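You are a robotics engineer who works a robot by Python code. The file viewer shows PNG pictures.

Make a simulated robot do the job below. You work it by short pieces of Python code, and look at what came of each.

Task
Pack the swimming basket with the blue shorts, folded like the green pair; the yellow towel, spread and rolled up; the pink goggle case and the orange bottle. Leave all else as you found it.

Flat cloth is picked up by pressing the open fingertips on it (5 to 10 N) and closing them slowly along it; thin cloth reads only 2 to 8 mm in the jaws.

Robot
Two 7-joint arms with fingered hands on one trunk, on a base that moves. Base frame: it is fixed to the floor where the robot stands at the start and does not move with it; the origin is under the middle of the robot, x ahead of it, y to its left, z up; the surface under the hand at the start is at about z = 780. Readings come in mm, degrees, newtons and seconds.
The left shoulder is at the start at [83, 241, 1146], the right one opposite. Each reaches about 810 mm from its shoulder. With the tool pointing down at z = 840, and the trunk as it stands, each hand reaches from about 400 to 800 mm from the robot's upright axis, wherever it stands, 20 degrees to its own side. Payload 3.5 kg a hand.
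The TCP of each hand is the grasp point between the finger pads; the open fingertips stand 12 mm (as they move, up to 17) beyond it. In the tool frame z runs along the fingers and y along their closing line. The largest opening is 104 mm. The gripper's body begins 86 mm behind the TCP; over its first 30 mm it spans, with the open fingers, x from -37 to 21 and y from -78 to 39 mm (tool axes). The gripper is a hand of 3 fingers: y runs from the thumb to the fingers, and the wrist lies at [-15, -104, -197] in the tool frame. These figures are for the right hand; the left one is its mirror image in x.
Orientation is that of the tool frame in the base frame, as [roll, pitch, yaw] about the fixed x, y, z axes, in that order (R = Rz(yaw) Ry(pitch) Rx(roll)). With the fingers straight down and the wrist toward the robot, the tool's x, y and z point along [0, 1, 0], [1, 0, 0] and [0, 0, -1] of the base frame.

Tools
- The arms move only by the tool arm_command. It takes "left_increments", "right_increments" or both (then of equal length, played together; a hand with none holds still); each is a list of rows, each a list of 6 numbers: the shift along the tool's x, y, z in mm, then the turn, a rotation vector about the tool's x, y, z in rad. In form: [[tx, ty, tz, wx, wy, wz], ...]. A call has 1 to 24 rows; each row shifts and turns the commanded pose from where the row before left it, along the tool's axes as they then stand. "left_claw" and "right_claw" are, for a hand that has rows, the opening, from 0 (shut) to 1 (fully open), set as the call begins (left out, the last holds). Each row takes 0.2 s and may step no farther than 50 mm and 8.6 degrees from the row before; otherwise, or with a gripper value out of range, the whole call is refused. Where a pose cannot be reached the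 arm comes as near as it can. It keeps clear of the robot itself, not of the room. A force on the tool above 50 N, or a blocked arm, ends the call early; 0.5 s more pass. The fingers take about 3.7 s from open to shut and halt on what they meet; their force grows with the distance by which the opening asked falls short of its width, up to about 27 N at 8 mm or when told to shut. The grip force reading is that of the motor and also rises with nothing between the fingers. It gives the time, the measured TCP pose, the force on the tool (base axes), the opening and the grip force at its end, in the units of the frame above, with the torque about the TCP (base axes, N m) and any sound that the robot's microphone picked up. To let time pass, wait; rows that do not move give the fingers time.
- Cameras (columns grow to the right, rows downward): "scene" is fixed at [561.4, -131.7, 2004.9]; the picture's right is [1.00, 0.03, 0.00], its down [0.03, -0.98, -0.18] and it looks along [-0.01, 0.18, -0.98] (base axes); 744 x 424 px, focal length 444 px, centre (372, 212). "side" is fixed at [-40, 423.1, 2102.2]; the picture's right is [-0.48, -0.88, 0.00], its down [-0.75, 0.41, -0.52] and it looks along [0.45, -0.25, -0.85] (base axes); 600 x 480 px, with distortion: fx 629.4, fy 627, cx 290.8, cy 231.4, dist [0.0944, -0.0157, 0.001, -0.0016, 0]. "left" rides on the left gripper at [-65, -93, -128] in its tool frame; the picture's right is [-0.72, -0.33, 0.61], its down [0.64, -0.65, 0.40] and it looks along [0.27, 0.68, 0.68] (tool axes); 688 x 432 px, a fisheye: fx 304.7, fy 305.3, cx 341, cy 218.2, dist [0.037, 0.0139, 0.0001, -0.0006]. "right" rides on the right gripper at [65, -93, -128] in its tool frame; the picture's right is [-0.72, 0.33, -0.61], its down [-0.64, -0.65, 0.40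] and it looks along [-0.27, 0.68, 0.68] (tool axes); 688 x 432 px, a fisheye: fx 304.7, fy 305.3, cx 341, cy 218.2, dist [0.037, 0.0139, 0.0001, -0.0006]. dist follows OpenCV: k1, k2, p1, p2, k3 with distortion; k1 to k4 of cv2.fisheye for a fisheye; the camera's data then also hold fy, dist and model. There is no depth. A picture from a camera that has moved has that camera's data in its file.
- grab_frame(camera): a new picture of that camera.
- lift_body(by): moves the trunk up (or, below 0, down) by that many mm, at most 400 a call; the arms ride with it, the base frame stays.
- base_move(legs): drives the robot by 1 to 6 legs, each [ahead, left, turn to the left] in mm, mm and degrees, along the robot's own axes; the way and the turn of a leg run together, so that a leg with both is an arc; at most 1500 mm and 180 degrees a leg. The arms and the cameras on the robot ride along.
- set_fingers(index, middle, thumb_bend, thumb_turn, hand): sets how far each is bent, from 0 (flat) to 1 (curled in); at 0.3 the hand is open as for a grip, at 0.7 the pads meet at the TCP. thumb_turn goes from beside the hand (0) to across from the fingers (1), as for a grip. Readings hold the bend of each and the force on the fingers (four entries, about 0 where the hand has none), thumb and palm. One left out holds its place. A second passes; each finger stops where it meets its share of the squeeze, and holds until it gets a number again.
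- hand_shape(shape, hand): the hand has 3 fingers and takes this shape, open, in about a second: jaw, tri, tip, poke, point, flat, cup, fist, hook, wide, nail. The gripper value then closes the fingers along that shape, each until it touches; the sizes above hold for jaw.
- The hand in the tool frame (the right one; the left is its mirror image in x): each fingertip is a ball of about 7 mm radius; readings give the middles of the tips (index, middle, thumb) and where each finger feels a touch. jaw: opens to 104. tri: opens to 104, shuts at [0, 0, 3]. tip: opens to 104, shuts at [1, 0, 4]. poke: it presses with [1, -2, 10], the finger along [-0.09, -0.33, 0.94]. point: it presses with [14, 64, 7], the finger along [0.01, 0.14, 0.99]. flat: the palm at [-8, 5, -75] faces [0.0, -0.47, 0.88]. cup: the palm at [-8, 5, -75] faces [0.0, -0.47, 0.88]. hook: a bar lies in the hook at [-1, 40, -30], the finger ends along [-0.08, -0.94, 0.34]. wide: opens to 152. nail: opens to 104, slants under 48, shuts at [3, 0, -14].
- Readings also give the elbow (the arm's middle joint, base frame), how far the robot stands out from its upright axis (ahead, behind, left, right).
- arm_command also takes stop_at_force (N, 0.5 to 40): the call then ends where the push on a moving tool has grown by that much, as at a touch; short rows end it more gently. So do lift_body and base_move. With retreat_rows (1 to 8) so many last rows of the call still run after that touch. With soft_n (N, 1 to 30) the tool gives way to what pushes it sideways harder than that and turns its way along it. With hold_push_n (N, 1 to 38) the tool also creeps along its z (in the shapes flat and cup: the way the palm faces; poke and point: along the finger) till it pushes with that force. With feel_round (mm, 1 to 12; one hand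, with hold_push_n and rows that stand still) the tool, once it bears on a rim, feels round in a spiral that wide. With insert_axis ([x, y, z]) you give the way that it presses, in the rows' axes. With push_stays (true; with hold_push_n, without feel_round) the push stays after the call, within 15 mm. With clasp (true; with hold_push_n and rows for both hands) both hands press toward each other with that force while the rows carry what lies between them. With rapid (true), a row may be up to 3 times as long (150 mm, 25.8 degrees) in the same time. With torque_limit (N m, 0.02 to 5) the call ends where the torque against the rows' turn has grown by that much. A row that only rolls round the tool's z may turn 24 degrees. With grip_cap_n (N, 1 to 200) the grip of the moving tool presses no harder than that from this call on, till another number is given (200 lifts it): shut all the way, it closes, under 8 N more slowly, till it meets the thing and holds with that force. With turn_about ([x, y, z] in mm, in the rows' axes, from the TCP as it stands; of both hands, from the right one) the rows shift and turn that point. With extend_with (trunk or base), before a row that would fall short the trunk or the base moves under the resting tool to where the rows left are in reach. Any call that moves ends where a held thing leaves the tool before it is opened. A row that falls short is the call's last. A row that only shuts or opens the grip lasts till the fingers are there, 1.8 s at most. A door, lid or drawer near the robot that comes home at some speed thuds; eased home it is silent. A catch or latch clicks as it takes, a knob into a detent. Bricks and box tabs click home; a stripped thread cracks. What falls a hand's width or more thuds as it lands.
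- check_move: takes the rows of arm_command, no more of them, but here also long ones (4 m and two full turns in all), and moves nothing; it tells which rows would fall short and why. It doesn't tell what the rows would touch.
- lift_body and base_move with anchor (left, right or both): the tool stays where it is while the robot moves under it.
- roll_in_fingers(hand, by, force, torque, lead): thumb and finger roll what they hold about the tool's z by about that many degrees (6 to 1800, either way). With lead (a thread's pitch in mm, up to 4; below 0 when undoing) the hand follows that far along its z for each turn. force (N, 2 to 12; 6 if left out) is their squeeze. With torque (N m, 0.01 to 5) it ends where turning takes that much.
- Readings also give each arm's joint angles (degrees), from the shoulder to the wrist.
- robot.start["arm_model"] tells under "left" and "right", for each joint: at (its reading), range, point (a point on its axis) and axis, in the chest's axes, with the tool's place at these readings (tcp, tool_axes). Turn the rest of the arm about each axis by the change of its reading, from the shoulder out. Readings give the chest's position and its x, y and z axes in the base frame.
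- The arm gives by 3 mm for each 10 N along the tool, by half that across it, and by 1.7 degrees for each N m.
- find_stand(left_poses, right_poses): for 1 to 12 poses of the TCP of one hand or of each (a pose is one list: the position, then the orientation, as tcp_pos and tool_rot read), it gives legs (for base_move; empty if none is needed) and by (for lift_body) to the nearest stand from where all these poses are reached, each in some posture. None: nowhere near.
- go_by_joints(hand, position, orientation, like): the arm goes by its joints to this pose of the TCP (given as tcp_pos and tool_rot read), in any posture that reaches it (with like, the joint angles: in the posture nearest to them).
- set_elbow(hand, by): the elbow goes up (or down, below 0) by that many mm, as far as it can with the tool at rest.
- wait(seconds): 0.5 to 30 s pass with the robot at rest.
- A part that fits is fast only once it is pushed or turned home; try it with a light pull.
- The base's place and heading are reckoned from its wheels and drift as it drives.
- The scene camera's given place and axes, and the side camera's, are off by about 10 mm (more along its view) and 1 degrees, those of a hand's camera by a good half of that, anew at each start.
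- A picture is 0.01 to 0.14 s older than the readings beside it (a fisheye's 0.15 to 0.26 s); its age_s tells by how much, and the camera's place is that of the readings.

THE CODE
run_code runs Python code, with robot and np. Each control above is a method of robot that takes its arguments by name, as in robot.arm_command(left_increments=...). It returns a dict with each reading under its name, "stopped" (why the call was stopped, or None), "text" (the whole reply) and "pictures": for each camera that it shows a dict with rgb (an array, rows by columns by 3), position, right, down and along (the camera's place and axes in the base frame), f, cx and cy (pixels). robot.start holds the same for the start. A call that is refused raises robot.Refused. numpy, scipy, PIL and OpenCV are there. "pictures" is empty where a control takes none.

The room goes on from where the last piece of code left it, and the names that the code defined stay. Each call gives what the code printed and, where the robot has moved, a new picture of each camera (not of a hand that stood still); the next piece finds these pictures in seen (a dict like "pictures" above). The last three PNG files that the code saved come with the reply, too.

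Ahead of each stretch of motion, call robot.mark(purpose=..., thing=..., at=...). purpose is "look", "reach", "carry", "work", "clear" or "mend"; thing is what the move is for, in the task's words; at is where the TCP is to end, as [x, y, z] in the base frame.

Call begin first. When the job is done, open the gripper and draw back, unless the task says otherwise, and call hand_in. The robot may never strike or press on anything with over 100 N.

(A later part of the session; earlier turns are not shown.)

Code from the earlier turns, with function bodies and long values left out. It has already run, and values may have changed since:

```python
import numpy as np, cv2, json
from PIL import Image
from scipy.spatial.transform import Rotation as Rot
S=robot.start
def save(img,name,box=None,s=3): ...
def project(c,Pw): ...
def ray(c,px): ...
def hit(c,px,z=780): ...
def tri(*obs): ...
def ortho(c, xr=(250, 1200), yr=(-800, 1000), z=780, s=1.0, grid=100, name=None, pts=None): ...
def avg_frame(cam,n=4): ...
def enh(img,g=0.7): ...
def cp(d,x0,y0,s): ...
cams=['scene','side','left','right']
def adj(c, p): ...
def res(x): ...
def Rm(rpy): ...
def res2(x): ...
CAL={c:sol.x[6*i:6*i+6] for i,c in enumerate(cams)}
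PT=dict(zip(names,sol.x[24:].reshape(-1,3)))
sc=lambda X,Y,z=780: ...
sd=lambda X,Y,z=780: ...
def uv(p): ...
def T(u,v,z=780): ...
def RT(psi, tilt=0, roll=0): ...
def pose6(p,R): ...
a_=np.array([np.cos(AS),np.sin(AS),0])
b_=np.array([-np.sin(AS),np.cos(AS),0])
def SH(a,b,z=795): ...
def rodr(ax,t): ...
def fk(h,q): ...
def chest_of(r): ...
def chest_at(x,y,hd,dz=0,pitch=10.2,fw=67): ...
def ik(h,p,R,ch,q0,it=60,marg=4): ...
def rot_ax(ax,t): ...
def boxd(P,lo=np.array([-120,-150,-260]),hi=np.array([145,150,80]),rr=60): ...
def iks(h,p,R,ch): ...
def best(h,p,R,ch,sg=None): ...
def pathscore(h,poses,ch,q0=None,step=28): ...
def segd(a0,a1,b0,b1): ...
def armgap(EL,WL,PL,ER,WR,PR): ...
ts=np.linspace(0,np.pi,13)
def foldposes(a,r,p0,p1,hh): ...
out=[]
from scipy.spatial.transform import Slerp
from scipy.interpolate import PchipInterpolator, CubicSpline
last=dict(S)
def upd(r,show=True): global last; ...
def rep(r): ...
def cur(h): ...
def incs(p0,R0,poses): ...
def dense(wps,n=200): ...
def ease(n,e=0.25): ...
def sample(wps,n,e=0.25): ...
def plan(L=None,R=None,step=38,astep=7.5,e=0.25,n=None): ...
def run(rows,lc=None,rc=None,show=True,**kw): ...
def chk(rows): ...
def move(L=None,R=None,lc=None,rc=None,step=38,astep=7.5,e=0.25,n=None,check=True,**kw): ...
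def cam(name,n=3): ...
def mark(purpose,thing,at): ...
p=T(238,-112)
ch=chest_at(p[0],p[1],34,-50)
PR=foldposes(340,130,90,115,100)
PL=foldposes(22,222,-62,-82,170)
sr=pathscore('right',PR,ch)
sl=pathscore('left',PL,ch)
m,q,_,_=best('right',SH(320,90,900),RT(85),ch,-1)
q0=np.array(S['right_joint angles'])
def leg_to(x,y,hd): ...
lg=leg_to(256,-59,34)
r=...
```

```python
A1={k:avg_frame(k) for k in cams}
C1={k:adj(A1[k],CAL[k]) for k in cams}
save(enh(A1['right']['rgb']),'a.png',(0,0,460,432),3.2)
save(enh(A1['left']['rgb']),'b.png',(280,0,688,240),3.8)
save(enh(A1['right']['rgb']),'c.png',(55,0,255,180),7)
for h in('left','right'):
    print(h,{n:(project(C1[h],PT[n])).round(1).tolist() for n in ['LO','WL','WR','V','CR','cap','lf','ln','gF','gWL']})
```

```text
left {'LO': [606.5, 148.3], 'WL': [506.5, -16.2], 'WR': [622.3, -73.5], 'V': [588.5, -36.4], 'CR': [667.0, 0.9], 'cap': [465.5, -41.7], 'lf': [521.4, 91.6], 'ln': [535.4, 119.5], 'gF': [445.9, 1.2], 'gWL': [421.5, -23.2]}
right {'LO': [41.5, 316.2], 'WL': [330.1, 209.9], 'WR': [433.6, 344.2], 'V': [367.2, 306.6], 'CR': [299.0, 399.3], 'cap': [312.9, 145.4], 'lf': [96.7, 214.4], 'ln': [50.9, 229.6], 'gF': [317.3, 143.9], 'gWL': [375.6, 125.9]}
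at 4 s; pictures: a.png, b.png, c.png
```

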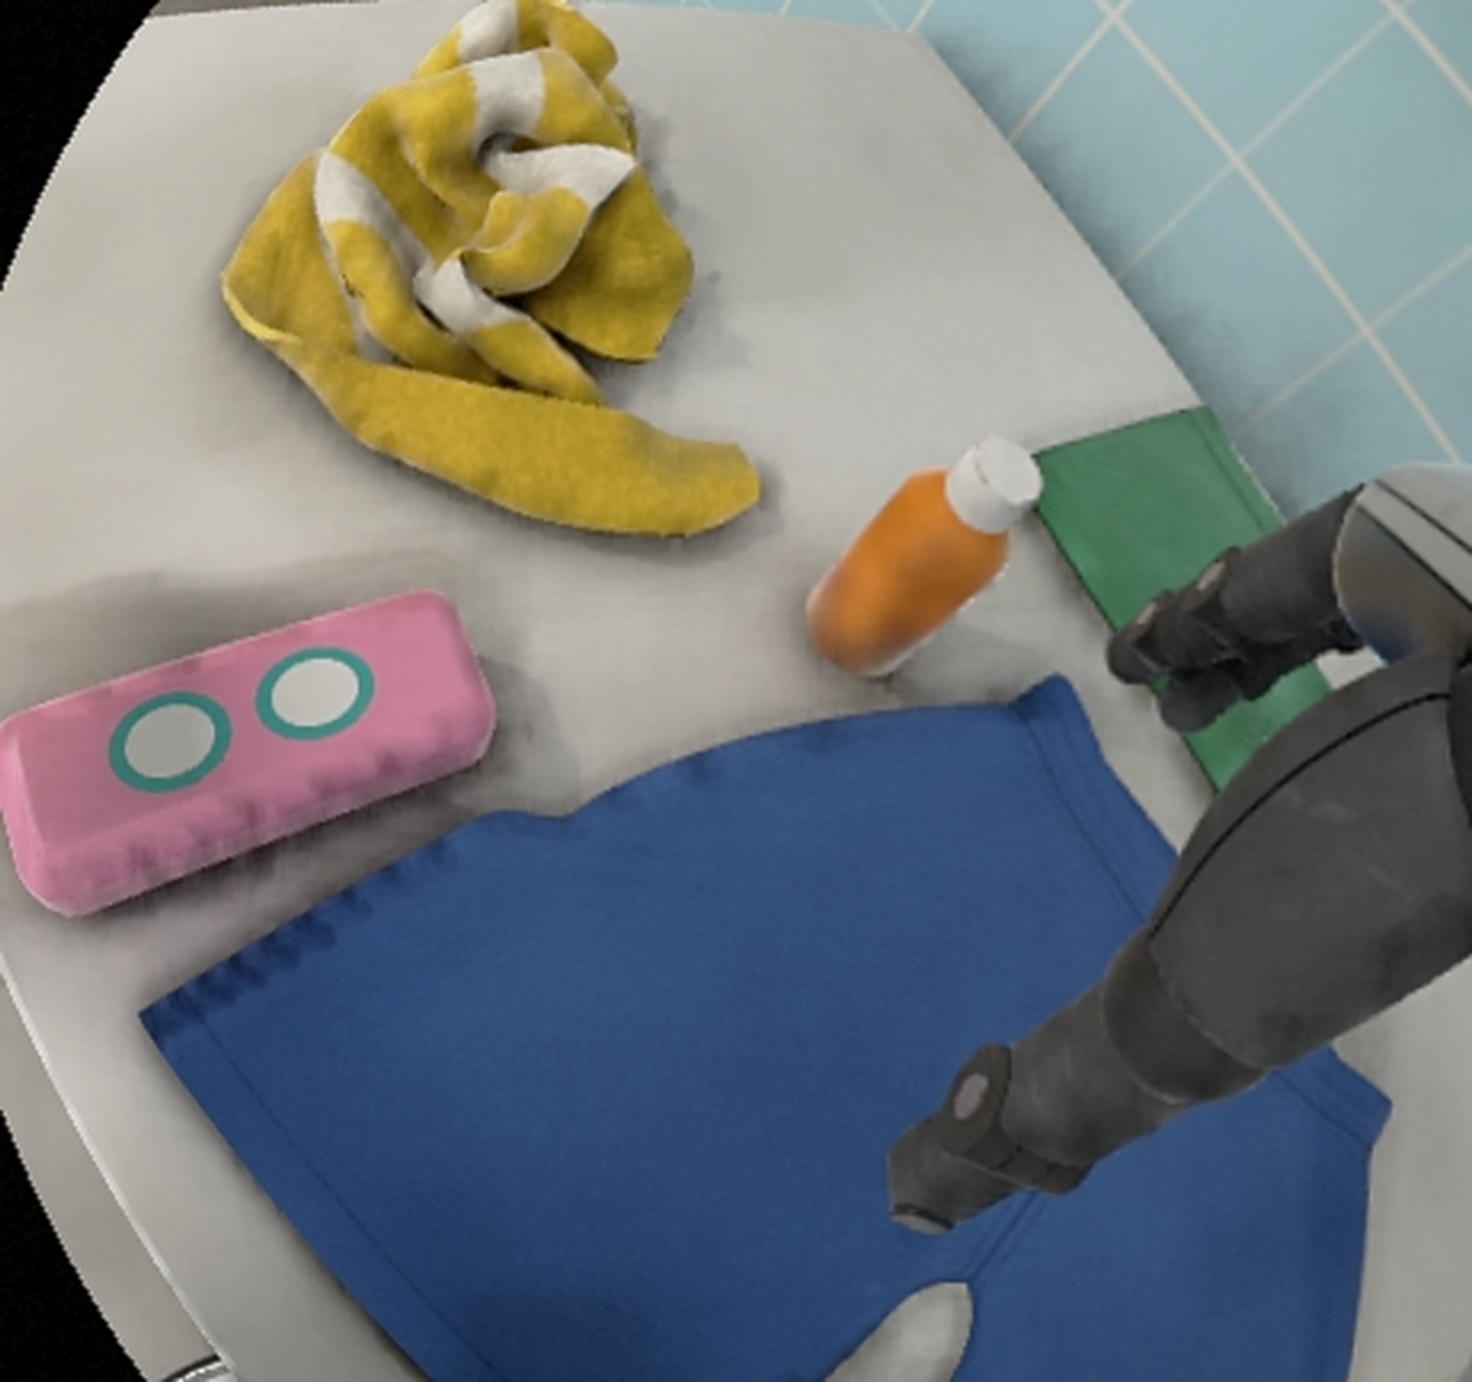

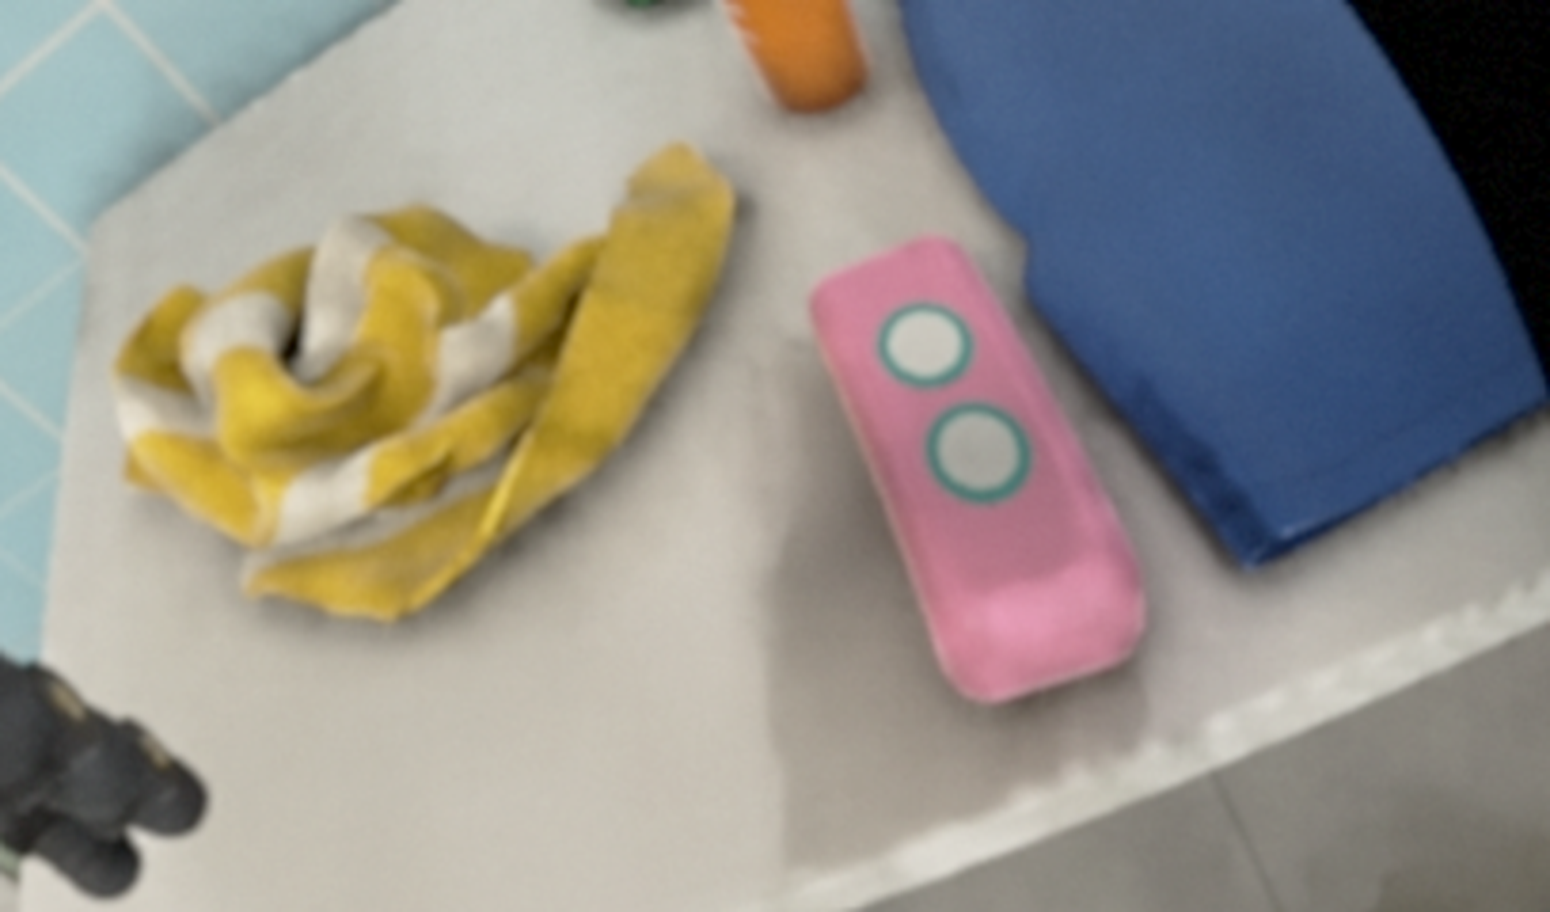

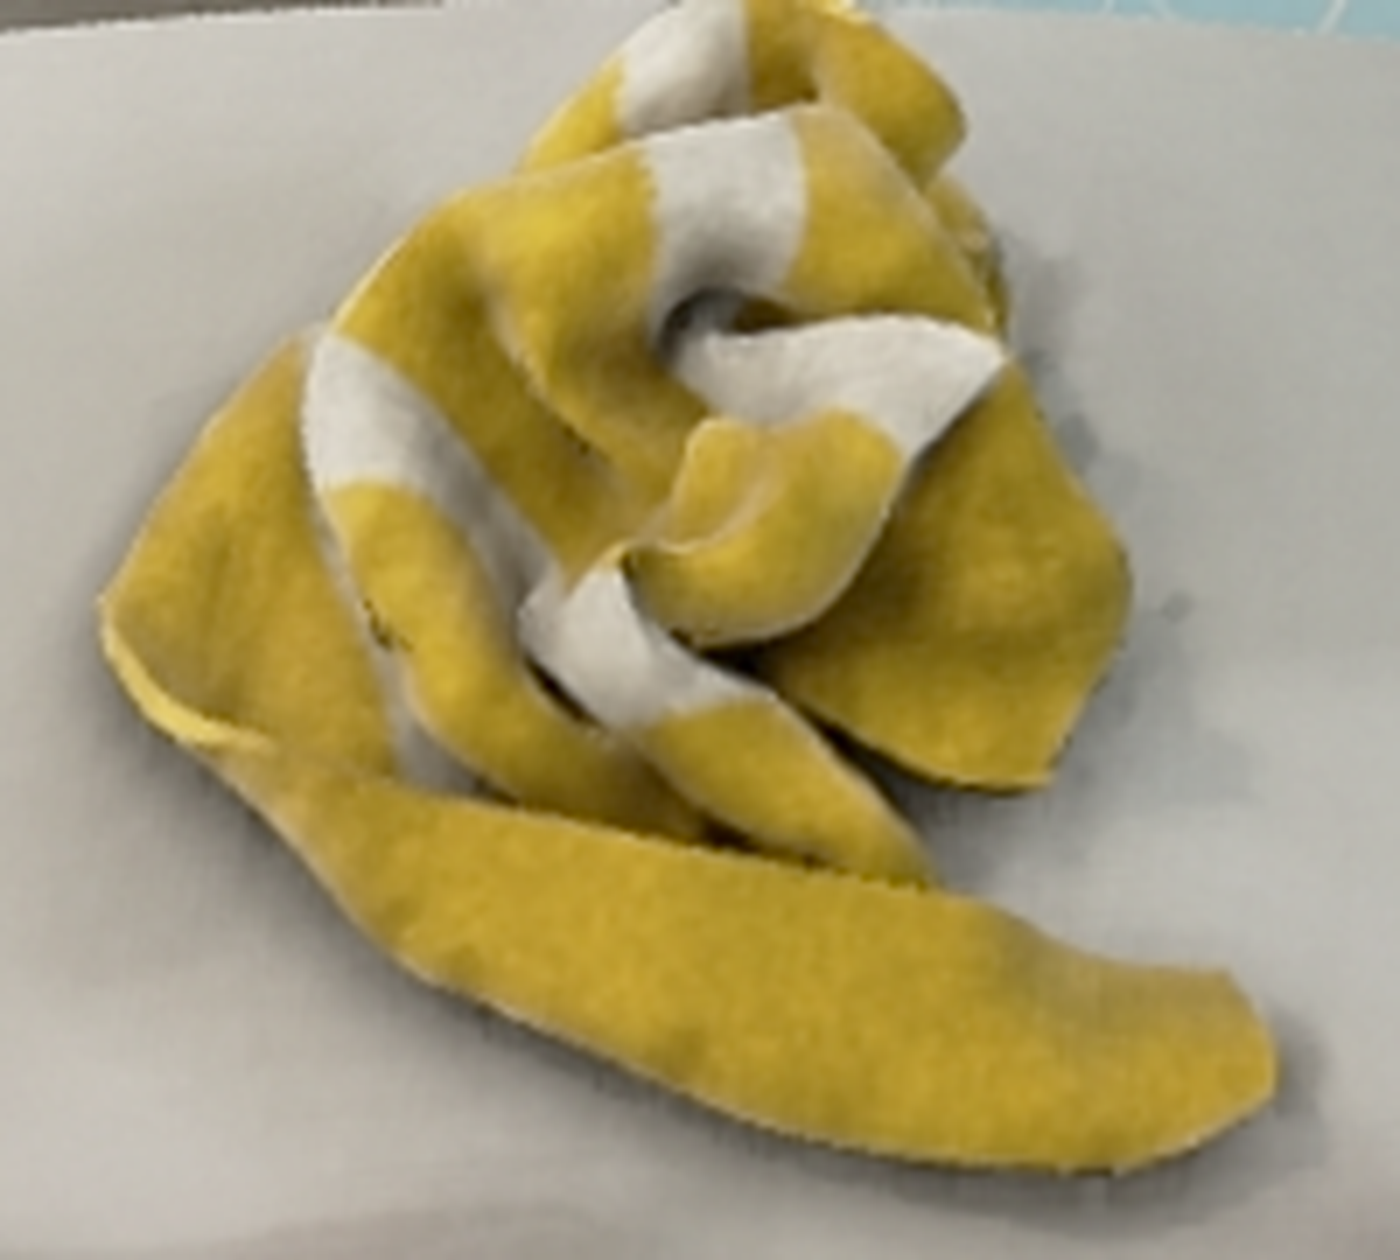

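```python
ch=chest_of(last)
PR=foldposes(342,125,92,115,100); PL=foldposes(22,208,-64,-80,170)
sr=pathscore('right',PR,ch); sl=pathscore('left',PL,ch); print(sr[0],sl[0]); print(sr[1][::4]); print(sl[1][::4])
pre=SH(320,80,930); m,q,_,_=best('right',pre,RT(88),ch,-1); print(m,q)
Q,mg,_,_=iks('right',pre,RT(88),ch); i=(np.abs(Q-sr[1][0]).sum(1)+1000*(mg<15)).argmin(); q=Q[i]; print(q,mg[i])
q0=np.array(last['right_joint angles'])
for t in np.linspace(0,1,11):
    tt,R,P,A=fk('right',q0+(q-q0)*t); pw=ch[1]@tt+ch[0]; Rw=ch[1]@R
    print(pw,min((pw+Rw@np.array(x))[2] for x in [(0,-68,10),(0,74,10),(65,-93,-128)]).round())
ps,rows=plan(L=[(SH(-20,270,920),RT(-35)),(SH(20,205,850),RT(-64))]); print(len(rows['left'])); chk(rows)
```

```text
18.355281213357138 10.22643635899472
[[ 90.6   5.  -87.2  50.7  89.4 -47.5 -17. ]
 [102.   18.6 -90.9  65.9 103.4 -53.6 -23.6]
 [101.8  38.4 -90.7  78.6 112.3 -58.3 -40.6]
 [ 86.6  43.1 -82.1  74.  111.2 -61.9 -60.7]]
[[ 40.   61.8 -37.8 125.8  93.  -73.6 -50.2]
 [ 71.1  41.9 -42.4 134.1 101.3 -88.4 -17.3]
 [ 92.3   7.1 -72.  121.1  86.6 -72.8   3.9]
 [ 83.6  -9.3 -95.   99.6  73.6 -54.7  -4.9]]
42.10707607131877 [105.7  19.1 -87.6  76.4  89.5 -56.7   3.4]
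[105.7  19.1 -87.6  76.4  89.5 -56.7   3.4] 42.10707607131877
[601.1 275.5 972.2] 962.0
[528.7 274.4 956.8] 917.0
[465.  286.3 988. ] 925.0
[ 436.9  316.9 1052.3] 979.0
[ 460.4  360.6 1122.7] 1055.0
[ 532.6  403.6 1169.9] 1122.0
[ 632.4  429.9 1173.8] 1106.0
[ 728.3  428.8 1131.5] 1070.0
[ 791.6  398.7 1058.7] 1038.0
[807.1 346.8 982.3] 959.0
[778.7 284.8 930. ] 920.0
17
every row is in reach
at 4 s; pictures: scene, side
```

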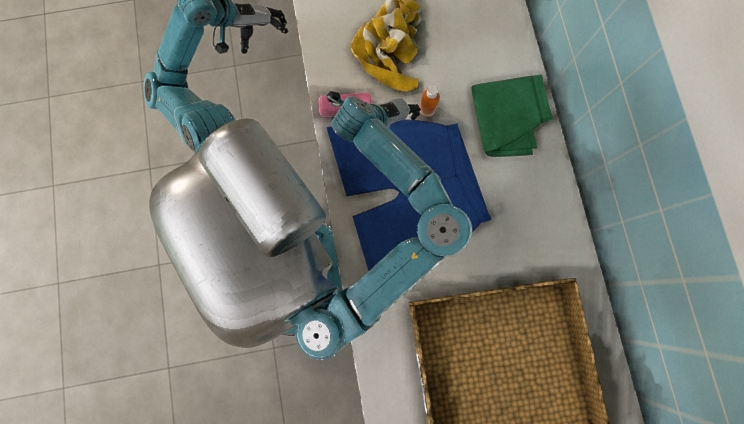

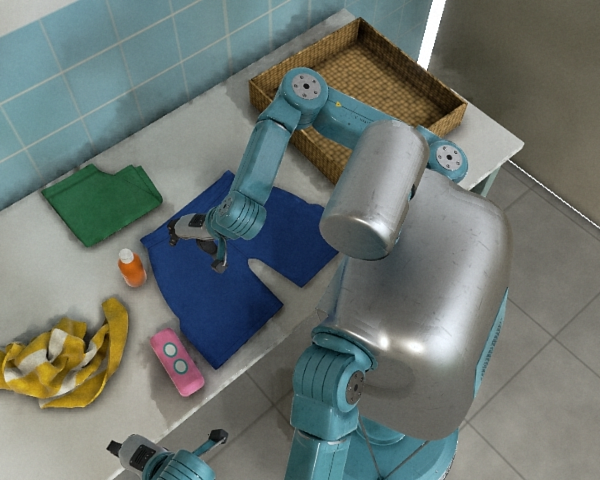

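```python
mark('reach','blue shorts',SH(342,125,800))
p6=pose6(pre,RT(88))
r=upd(robot.go_by_joints(hand='right',position=p6[:3],orientation=p6[3:],like=[float(x) for x in q]))
if not r['stopped']:
    r=move(L=[(SH(-20,270,925),RT(-35)),(SH(20,207,835),RT(-64))],R=[(SH(338,110,880),RT(92)),(SH(342,124,835),RT(94))],lc=0.37,rc=0.40)
    print(last['left_fingertips'],last['right_fingertips'])
```

```text
t 8.1 stopped: None
  left [269.4, 511.1, 943.6] [180.0, 0.0, 123.5] F [-0.4, 0.5, 0.1] open 103.5 grip 0.1 q [-12.0, 48.0, 70.0, 136.0, 78.0, -104.0, 6.0]
  right [778.5, 284.6, 929.6] [179.8, 0.1, 178.0] F [-0.4, -0.1, 0.4] open 103.7 grip 0.0 q [106.0, 19.0, -88.0, 77.0, 89.0, -56.0, 4.0]
every row is in reach
t 12.0 stopped: None
  left [453.9, 312.4, 835.0] [-180.0, 0.0, 26.0] F [0.4, 0.1, 0.2] open 39.3 grip 0.0 q [-42.0, 118.0, 34.0, 129.0, 125.0, -37.0, -64.0]
  right [786.1, 333.8, 835.4] [-179.7, -0.3, -175.9] F [-0.6, -0.7, -0.1] open 41.0 grip 0.0 q [94.0, 6.0, -85.0, 52.0, 92.0, -52.0, -19.0]
  >> left joints allow a turn about the tool's z of: [110.0, -20.0] | right joints allow a turn about the tool's z of: [100.0, -20.0]
[[-5.8, 25.4, 3.9], [10.9, 25.1, 4.4], [1.0, -27.1, 2.8]] [[6.2, 26.7, 4.1], [-10.5, 28.2, 3.6], [0.4, -29.2, 3.2]]
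at 12 s; pictures: scene, right, left, side
```

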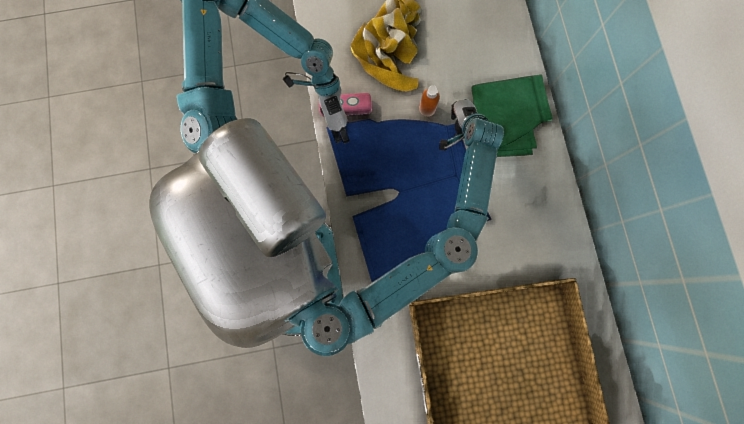

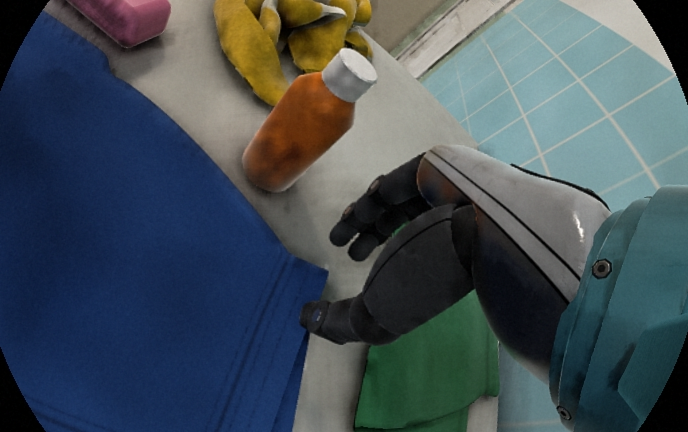

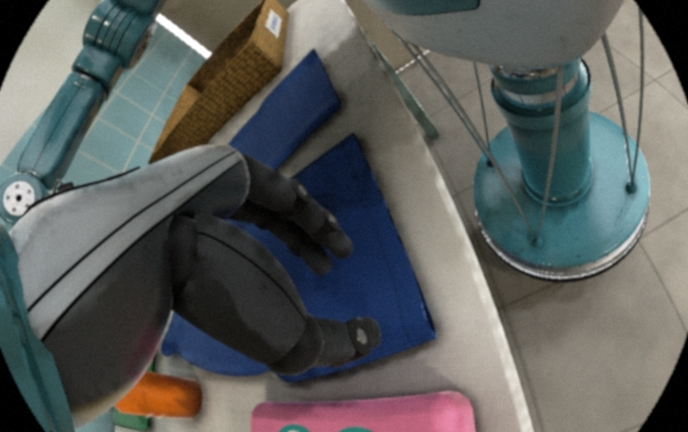

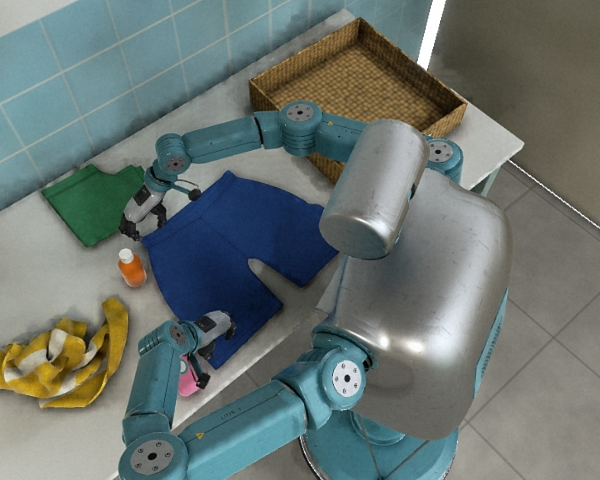

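```python
def overlay(c,pts,name,box,s=4,g=0.6,r=None):
    im=np.array(Image.fromarray(enh(c['rgb'],g)).crop(box).resize((int((box[2]-box[0])*s),int((box[3]-box[1])*s)),Image.LANCZOS))
    for p in pts:
        u=(project(c,p)+0.5-np.array(box[:2]))*s; cv2.circle(im,(int(u[0]),int(u[1])),r or 6,(255,0,255),2)
    Image.fromarray(im).save(name)
def tips(h): p,R=cur(h); return [p+R@np.array(t) for t in last[h+'_fingertips']]
cl,cr=cam('left'),cam('right')
overlay(cl,[np.r_[t[:2],786] for t in tips('left')]+[PT['LO']],'a.png',(220,180,500,432),4)
overlay(cr,[np.r_[t[:2],790] for t in tips('right')]+[PT['WL']],'b.png',(190,150,450,432),4)
def toSH(p): d=np.asarray(p,float)-np.array([499,110,0]); return np.array([d@a_,d@b_,d[2]])
print([toSH(t) for t in tips('left')],[toSH(t) for t in tips('right')])
ps,rows=plan(L=foldposes(22,200,-64,-80,170),R=foldposes(342,118,94,115,100)); print(len(rows['left'])); chk(rows)
print(last['left_elbow'])
Q,mg,Ew,_=iks('left',*cur('left'),chest_of(last))
for i in np.where(mg>-5)[0]: print(Q[i],round(mg[i]),Ew[i])
```

```text
[array([ 17.4, 180.5, 831.1]), array([ 33.9, 183.1, 830.6]), array([ 16.9, 233.4, 832.2])] [array([342.6, 151.5, 831.2]), array([359.1, 149. , 831.6]), array([334.8,  95.9, 832.4])]
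21
left hand would fall short: row 12, 13, 14, 15, 16, 17, 18, 19, 20 (row 12: joint 2 at its end (1 is at the shoulder); short by 38.0 mm and 1.0 degrees; another posture of the arm reaches the last pose; with extend_with the robot looks for a place from which the rows are in reach)
[189.0, 494.0, 1165.0]
[ 30.3  43.3 -11.8 128.8  88.2 -99.6 -44.6] -5 [180.6 420.6 890.3]
[ 31.8  47.6 -15.3 128.8  90.  -95.  -44.6] 3 [172.7 433.1 906.1]
[ 33.8  51.7 -19.3 128.8  91.9 -90.3 -44.6] 12 [165.9 444.7 923.1]
[ 36.5  55.8 -24.  128.8  93.7 -85.7 -44.9] 15 [160.5 455.4 941.2]
[ 40.2  59.6 -29.6 128.8  95.6 -81.  -45.2] 15 [156.3 465.  960.1]
[ 45.1  63.3 -36.4 128.8  97.6 -76.4 -45.8] 15 [153.6 473.6 979.8]
[ 51.8  66.6 -44.9 128.8  99.6 -71.8 -46.5] 15 [ 152.1  481.  1000.1]
[ 60.7  69.4 -55.7 128.8 101.8 -67.3 -47.4] 15 [ 152.1  487.2 1020.8]
[ 72.2  71.4 -69.  128.8 104.1 -62.7 -48.6] 15 [ 153.4  492.2 1041.8]
[ 85.9  72.4 -84.4 128.8 106.7 -58.3 -50. ] 15 [ 156.2  495.8 1063. ]
[ 100.2   72.2 -100.6  128.8  109.5  -53.8  -51.7] 15 [ 160.2  498.2 1084.1]
[ 113.3   70.9 -115.5  128.8  112.6  -49.5  -53.9] 15 [ 165.6  499.2 1105.1]
[ 124.    68.6 -128.   128.8  116.3  -45.3  -56.5] 15 [ 172.3  498.9 1125.7]
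[ 132.2   65.6 -138.   128.8  120.5  -41.2  -59.7] 9 [ 180.2  497.2 1145.8]
[ 138.3   62.2 -145.9  128.8  125.4  -37.3  -63.7] 1 [ 189.2  494.2 1165.2]
[ 30.3  43.3 -11.8 128.8 -91.8  99.6 135.4] -5 [180.6 420.6 890.3]
[ 31.8  47.6 -15.3 128.8 -90.   95.  135.4] 3 [172.7 433.1 906.1]
[ 33.8  51.7 -19.3 128.8 -88.1  90.3 135.4] 12 [165.9 444.7 923.1]
[ 36.5  55.8 -24.  128.8 -86.3  85.7 135.1] 15 [160.5 455.4 941.2]
[ 40.2  59.6 -29.6 128.8 -84.4  81.  134.8] 15 [156.3 465.  960.1]
[ 45.1  63.3 -36.4 128.8 -82.4  76.4 134.2] 15 [153.6 473.6 979.8]
[ 51.8  66.6 -44.9 128.8 -80.4  71.8 133.5] 15 [ 152.1  481.  1000.1]
[ 60.7  69.4 -55.7 128.8 -78.2  67.3 132.6] 15 [ 152.1  487.2 1020.8]
[ 72.2  71.4 -69.  128.8 -75.9  62.7 131.4] 15 [ 153.4  492.2 1041.8]
[ 85.9  72.4 -84.4 128.8 -73.3  58.3 130. ] 15 [ 156.2  495.8 1063. ]
[ 100.2   72.2 -100.6  128.8  -70.5   53.8  128.3] 15 [ 160.2  498.2 1084.1]
[ 113.3   70.9 -115.5  128.8  -67.4   49.5  126.1] 15 [ 165.6  499.2 1105.1]
[ 124.    68.6 -128.   128.8  -63.7   45.3  123.5] 15 [ 172.3  498.9 1125.7]
[ 132.2   65.6 -138.   128.8  -59.5   41.2  120.3] 9 [ 180.2  497.2 1145.8]
[ 138.3   62.2 -145.9  128.8  -54.6   37.3  116.3] 1 [ 189.2  494.2 1165.2]
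[142.1 -21.3 151.4 128.8  80.7  72.6   0.4] -4 [ 467.1  251.  1255.8]
[139.8 -25.1 148.  128.8  82.7  77.2  -0.3] -2 [ 477.3  237.1 1242.7]
[-66.7 109.1  64.5 128.8 112.6 -49.5 -53.9] -1 [ 165.6  499.2 1105.1]
[-56.  111.4  52.  128.8 116.3 -45.3 -56.5] 10 [ 172.3  498.9 1125.7]
[-47.8 114.4  42.  128.8 120.5 -41.2 -59.7] 15 [ 180.2  497.2 1145.8]
[-41.7 117.8  34.1 128.8 125.4 -37.3 -63.7] 15 [ 189.2  494.2 1165.2]
[-37.2 121.6  27.7 128.8 131.3 -33.6 -68.7] 15 [ 199.4  489.8 1183.8]
[-33.9 125.5  22.5 128.8 138.4 -30.3 -74.9] 15 [ 210.5  484.2 1201.5]
[-31.4 129.6  18.  128.8 146.9 -27.5 -82.5] 15 [ 222.7  477.4 1218.1]
[-29.6 133.8  14.2 128.8 157.1 -25.3 -91.7] 7 [ 235.6  469.4 1233.5]
[ -28.3  138.    10.8  128.8  168.6  -23.9 -102.4] -5 [ 249.3  460.3 1247.5]
[ -26.8  146.6    5.   128.8 -166.7  -24.1 -125.4] -3 [ 278.5  438.9 1271.3]
[ -26.5  151.     2.3  128.8 -155.3  -25.6 -135.8] -4 [ 293.8  426.9 1280.8]
[-66.7 109.1  64.5 128.8 -67.4  49.5 126.1] -1 [ 165.6  499.2 1105.1]
[-56.  111.4  52.  128.8 -63.7  45.3 123.5] 10 [ 172.3  498.9 1125.7]
[-47.8 114.4  42.  128.8 -59.5  41.2 120.3] 15 [ 180.2  497.2 1145.8]
[-41.7 117.8  34.1 128.8 -54.6  37.3 116.3] 15 [ 189.2  494.2 1165.2]
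[-37.2 121.6  27.7 128.8 -48.7  33.6 111.3] 15 [ 199.4  489.8 1183.8]
[-33.9 125.5  22.5 128.8 -41.6  30.3 105.1] 15 [ 210.5  484.2 1201.5]
[-31.4 129.6  18.  128.8 -33.1  27.5  97.5] 15 [ 222.7  477.4 1218.1]
[-29.6 133.8  14.2 128.8 -22.9  25.3  88.3] 13 [ 235.6  469.4 1233.5]
[-28.3 138.   10.8 128.8 -11.4  23.9  77.6] 9 [ 249.3  460.3 1247.5]
[-27.4 142.3   7.8 128.8   1.   23.5  66.1] 5 [ 263.6  450.1 1260.2]
[-26.8 146.6   5.  128.8  13.3  24.1  54.6] 0 [ 278.5  438.9 1271.3]
[-26.5 151.    2.3 128.8  24.7  25.6  44.2] -4 [ 293.8  426.9 1280.8]
at 12 s; pictures: scene, side, a.png, b.png
```

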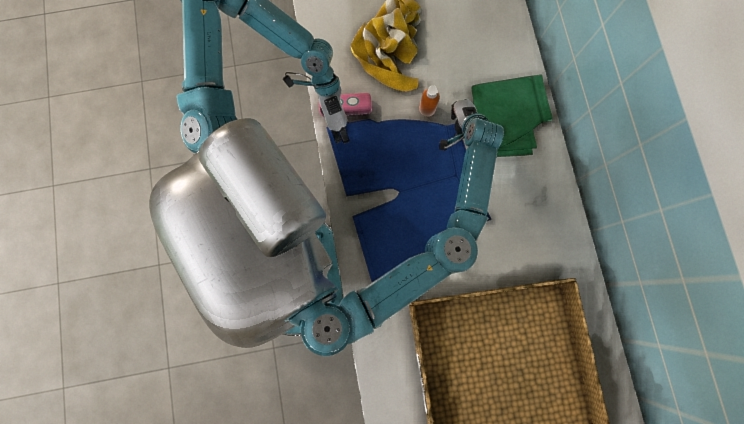

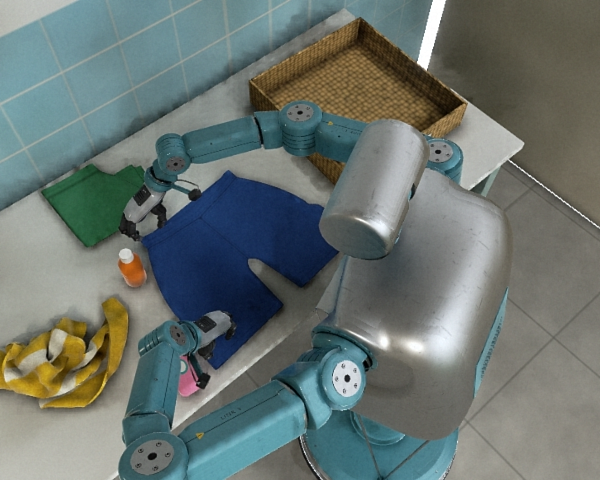

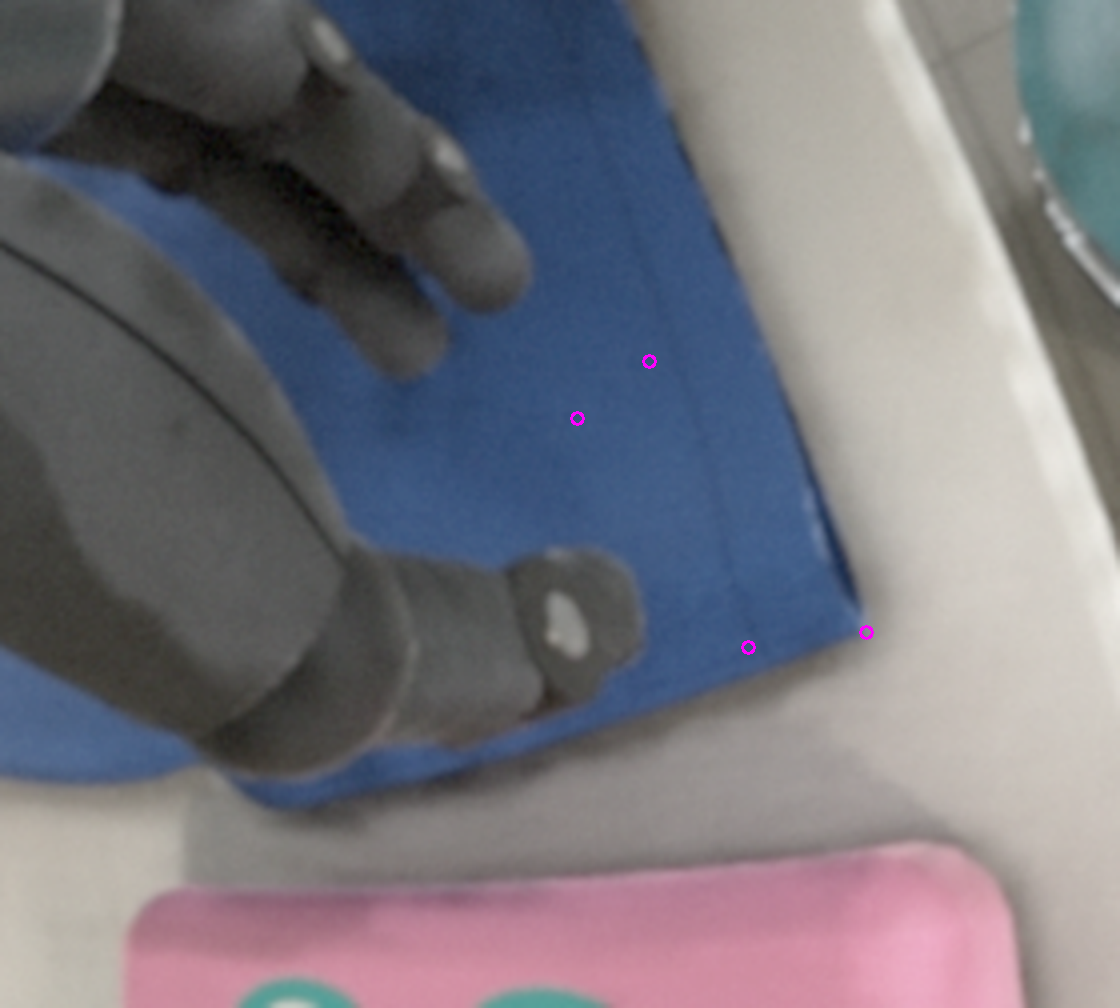

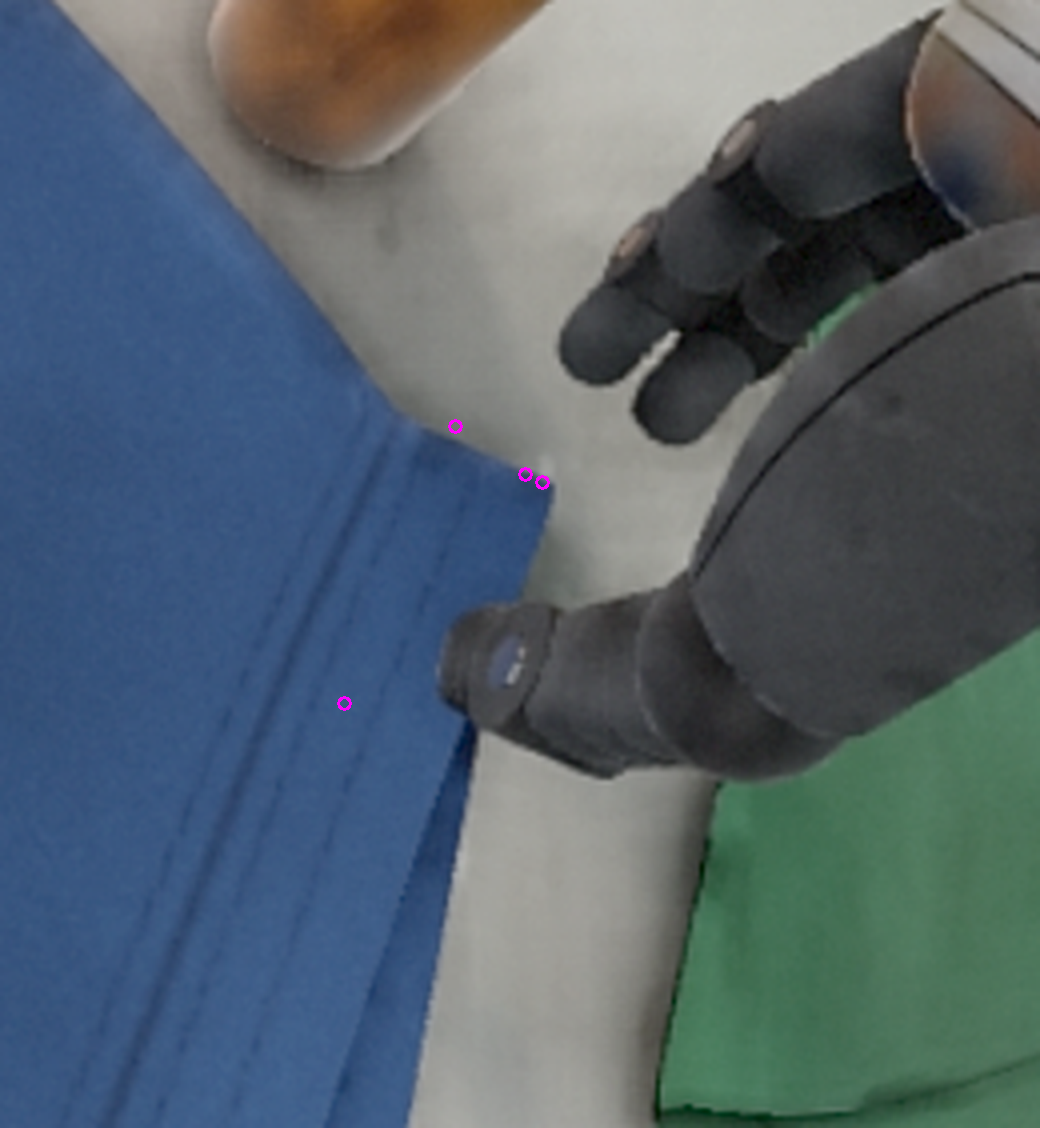

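```python
ch=chest_of(last); q0=np.array(last['left_joint angles'])
HP=[(0,-35,11),(0,35,11),(-65,-93,-128),(0,-60,-30),(0,50,-30)]
def preview(h,q,n=9):
    ch=chest_of(last); q0=np.array(last[h+'_joint angles']); s=1 if h=='left' else -1
    for t in np.linspace(0,1,n):
        tt,R,P,A=fk(h,q0+(np.array(q)-q0)*t); pw=ch[1]@tt+ch[0]; Rw=ch[1]@R
        print('  ',pw,'low',min((pw+Rw@(np.array(x)*[s,1,1]))[2] for x in HP).round(),'elbow',ch[1]@P[3]+ch[0])
for z in (835,870):
    Q,mg,Ew,_=iks('left',SH(20,207,z),RT(-64),ch)
    for want in ([45,63,-36,129,98,-76,-46],[86,72,-84,129,107,-58,-50]):
        i=np.abs(Q-want).sum(1).argmin(); print(z,Q[i]); preview('left',Q[i])
```

```text
835 [ 45.2  63.3 -36.4 128.7  97.7 -76.4 -45.9]
   [454.1 312.6 835.2] low 824.0 elbow [ 189.1  494.2 1165.2]
   [433.2 351.  841.9] low 829.0 elbow [ 147.   487.8 1163.4]
   [414.4 374.2 845. ] low 832.0 elbow [ 111.4  480.1 1148.9]
   [401.7 383.5 843.7] low 831.0 elbow [  85.7  473.  1124. ]
   [397.6 381.3 839.3] low 827.0 elbow [  72.5  467.8 1092.1]
   [402.7 370.5 834.3] low 823.0 elbow [  73.2  465.5 1057.5]
   [415.6 353.7 831. ] low 819.0 elbow [  87.9  466.1 1024.4]
   [433.8 333.7 831. ] low 819.0 elbow [115.5 469.3 997.4]
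   [454.2 313.1 835. ] low 824.0 elbow [153.6 473.7 980. ]
835 [ 86.   72.4 -84.5 128.7 106.8 -58.3 -50.2]
   [454.1 312.6 835.2] low 824.0 elbow [ 189.1  494.2 1165.2]
   [431.9 359.6 842.6] low 830.0 elbow [ 144.6  484.6 1173.8]
   [412.9 385.8 846.4] low 833.0 elbow [ 106.3  474.6 1165. ]
   [402.9 393.  845. ] low 833.0 elbow [  79.7  467.3 1143.1]
   [404.3 385.3 840.5] low 829.0 elbow [  68.2  464.8 1114.1]
   [415.3 367.7 836.3] low 823.0 elbow [  73.   467.9 1085.4]
   [430.8 345.4 834.2] low 820.0 elbow [  92.1  475.6 1063.9]
   [445.1 324.9 834.2] low 821.0 elbow [ 121.7  485.9 1055.4]
   [454.2 313.2 835. ] low 824.0 elbow [ 156.2  495.9 1063.2]
870 [ 51.6  64.3 -36.4 129.9 102.5 -78.7 -42.5]
   [454.1 312.6 835.2] low 824.0 elbow [ 189.1  494.2 1165.2]
   [434.2 350.  846.2] low 834.0 elbow [ 146.7  487.2 1165.3]
   [416.7 371.9 853.6] low 841.0 elbow [ 110.9  479.3 1151.9]
   [405.3 380.1 856.8] low 844.0 elbow [  85.4  472.4 1127.7]
   [402.2 377.3 857.1] low 846.0 elbow [  73.   468.1 1096.4]
   [407.7 366.3 856.7] low 845.0 elbow [  75.   467.1 1062.8]
   [420.1 350.1 858.1] low 846.0 elbow [  91.4  469.6 1031.8]
   [436.5 331.5 862.4] low 850.0 elbow [ 120.6  474.7 1008.1]
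   [454.2 313.1 870. ] low 859.0 elbow [159.9 481.1 995.5]
870 [ 94.9  73.2 -87.  129.9 111.7 -60.9 -48.3]
   [454.1 312.6 835.2] low 824.0 elbow [ 189.1  494.2 1165.2]
   [432.6 359.3 847. ] low 834.0 elbow [ 143.6  483.7 1175.9]
   [414.7 384.4 855.3] low 842.0 elbow [ 104.4  473.  1168. ]
   [406.2 390.4 858.3] low 847.0 elbow [  77.4  465.6 1146.1]
   [409.1 381.7 858.4] low 846.0 elbow [  66.5  463.6 1117.3]
   [420.6 363.5 859. ] low 845.0 elbow [  72.3  467.7 1089.7]
   [435.4 341.6 861.7] low 847.0 elbow [  92.6  476.5 1071. ]
   [447.8 322.4 865.8] low 852.0 elbow [ 122.4  487.5 1067. ]
   [454.2 313.2 870. ] low 859.0 elbow [ 155.1  497.1 1080.5]
at 12 s; pictures: none, as the robot has not moved
```

```python
mark('reach','blue shorts',SH(22,207,795))
p6=pose6(SH(20,207,865),RT(-64))
r=upd(robot.go_by_joints(hand='left',position=p6[:3],orientation=p6[3:],like=[55,65,-42,130,103,-76,-43]))
ps,rows=plan(L=foldposes(22,200,-64,-80,170),R=foldposes(342,118,94,115,100)); print(len(rows['left'])); chk(rows)
```

```text
t 15.5 stopped: None
  left [454.3, 313.1, 865.0] [179.9, 0.2, 25.9] F [0.5, 0.6, 0.3] open 39.3 grip 0.2 q [53.0, 66.0, -40.0, 130.0, 103.0, -77.0, -43.0]
  right [786.1, 333.7, 835.3] [-179.7, -0.3, -175.9] F [-0.3, 0.0, -0.2] open 41.0 grip 0.1 q [94.0, 6.0, -85.0, 52.0, 92.0, -52.0, -19.0]
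23
every row is in reach
at 16 s; pictures: scene, left, side
```

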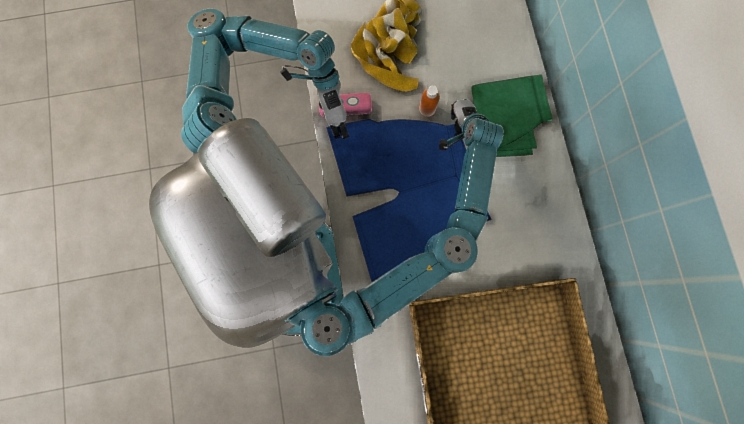

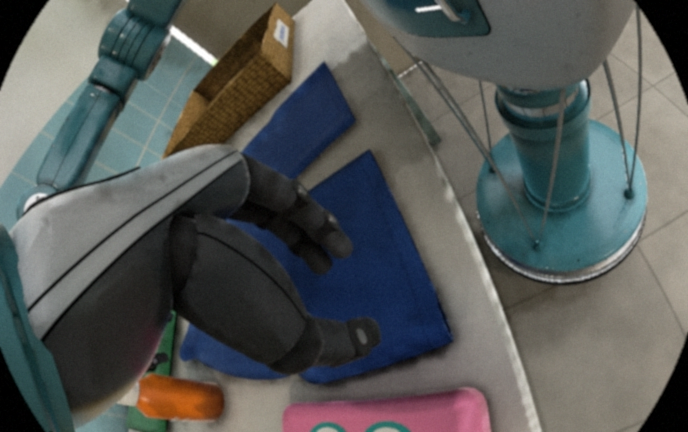

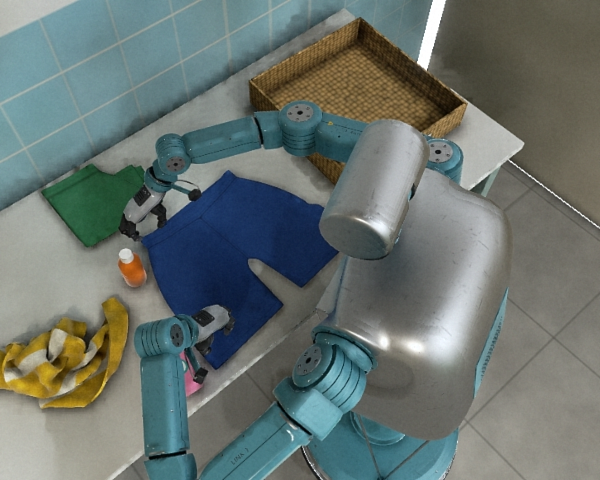

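```python
mark('reach','blue shorts',SH(21,212,793))
r=move(L=[(SH(21,212,799),RT(-66))],R=[(SH(335,129,799),RT(98))],step=20,check=False)
Z0=[[0,0,0,0,0,0]]
r=upd(robot.arm_command(left_increments=Z0*4,right_increments=Z0*4,hold_push_n=6))
print(last['left_finger forces'],last['right_finger forces'],last['left_fingertips'],last['right_fingertips'])
cl,cr=cam('left'),cam('right')
overlay(cl,[],'a.png',(220,180,500,432),4)
overlay(cr,[],'b.png',(190,150,450,432),4)
```

```text
t 17.0 stopped: None
  left [453.8, 317.8, 798.8] [-179.9, -0.3, 24.1] F [-0.7, 0.8, 0.2] open 39.3 grip 0.2 q [45.0, 64.0, -44.0, 125.0, 96.0, -71.0, -53.0]
  right [778.3, 336.1, 798.6] [179.8, 0.0, -172.2] F [-0.5, -0.4, 0.4] open 41.0 grip 0.0 q [90.0, 4.0, -84.0, 48.0, 92.0, -50.0, -26.0]
  >> left joints allow a turn about the tool's z of: [180.0, -50.0] | right joints allow a turn about the tool's z of: [100.0, -10.0]
t 18.4 stopped: None
  left [453.5, 317.8, 793.1] [180.0, -0.3, 24.2] F [0.8, 1.4, 4.6] open 39.8 grip 0.1 q [44.0, 64.0, -44.0, 125.0, 96.0, -71.0, -53.0]
  right [778.0, 336.8, 794.3] [-180.0, 0.1, -172.3] F [-0.1, -0.9, 6.1] open 41.5 grip 0.0 q [89.0, 3.0, -84.0, 47.0, 92.0, -50.0, -27.0]
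  >> left joints allow a turn about the tool's z of: [180.0, -50.0] | right joints allow a turn about the tool's z of: [100.0, -10.0]
[0.0, 0.0, 0.1, 0.1, 0.0, 0.0] [0.1, 0.0, 0.0, 0.1, 0.0, 0.0] [[-5.8, 25.4, 3.9], [10.9, 25.1, 4.4], [1.0, -27.1, 2.8]] [[5.6, 27.4, 3.9], [-10.5, 28.2, 3.6], [0.4, -29.2, 3.2]]
at 18 s; pictures: scene, right, left, side, a.png, b.png
```

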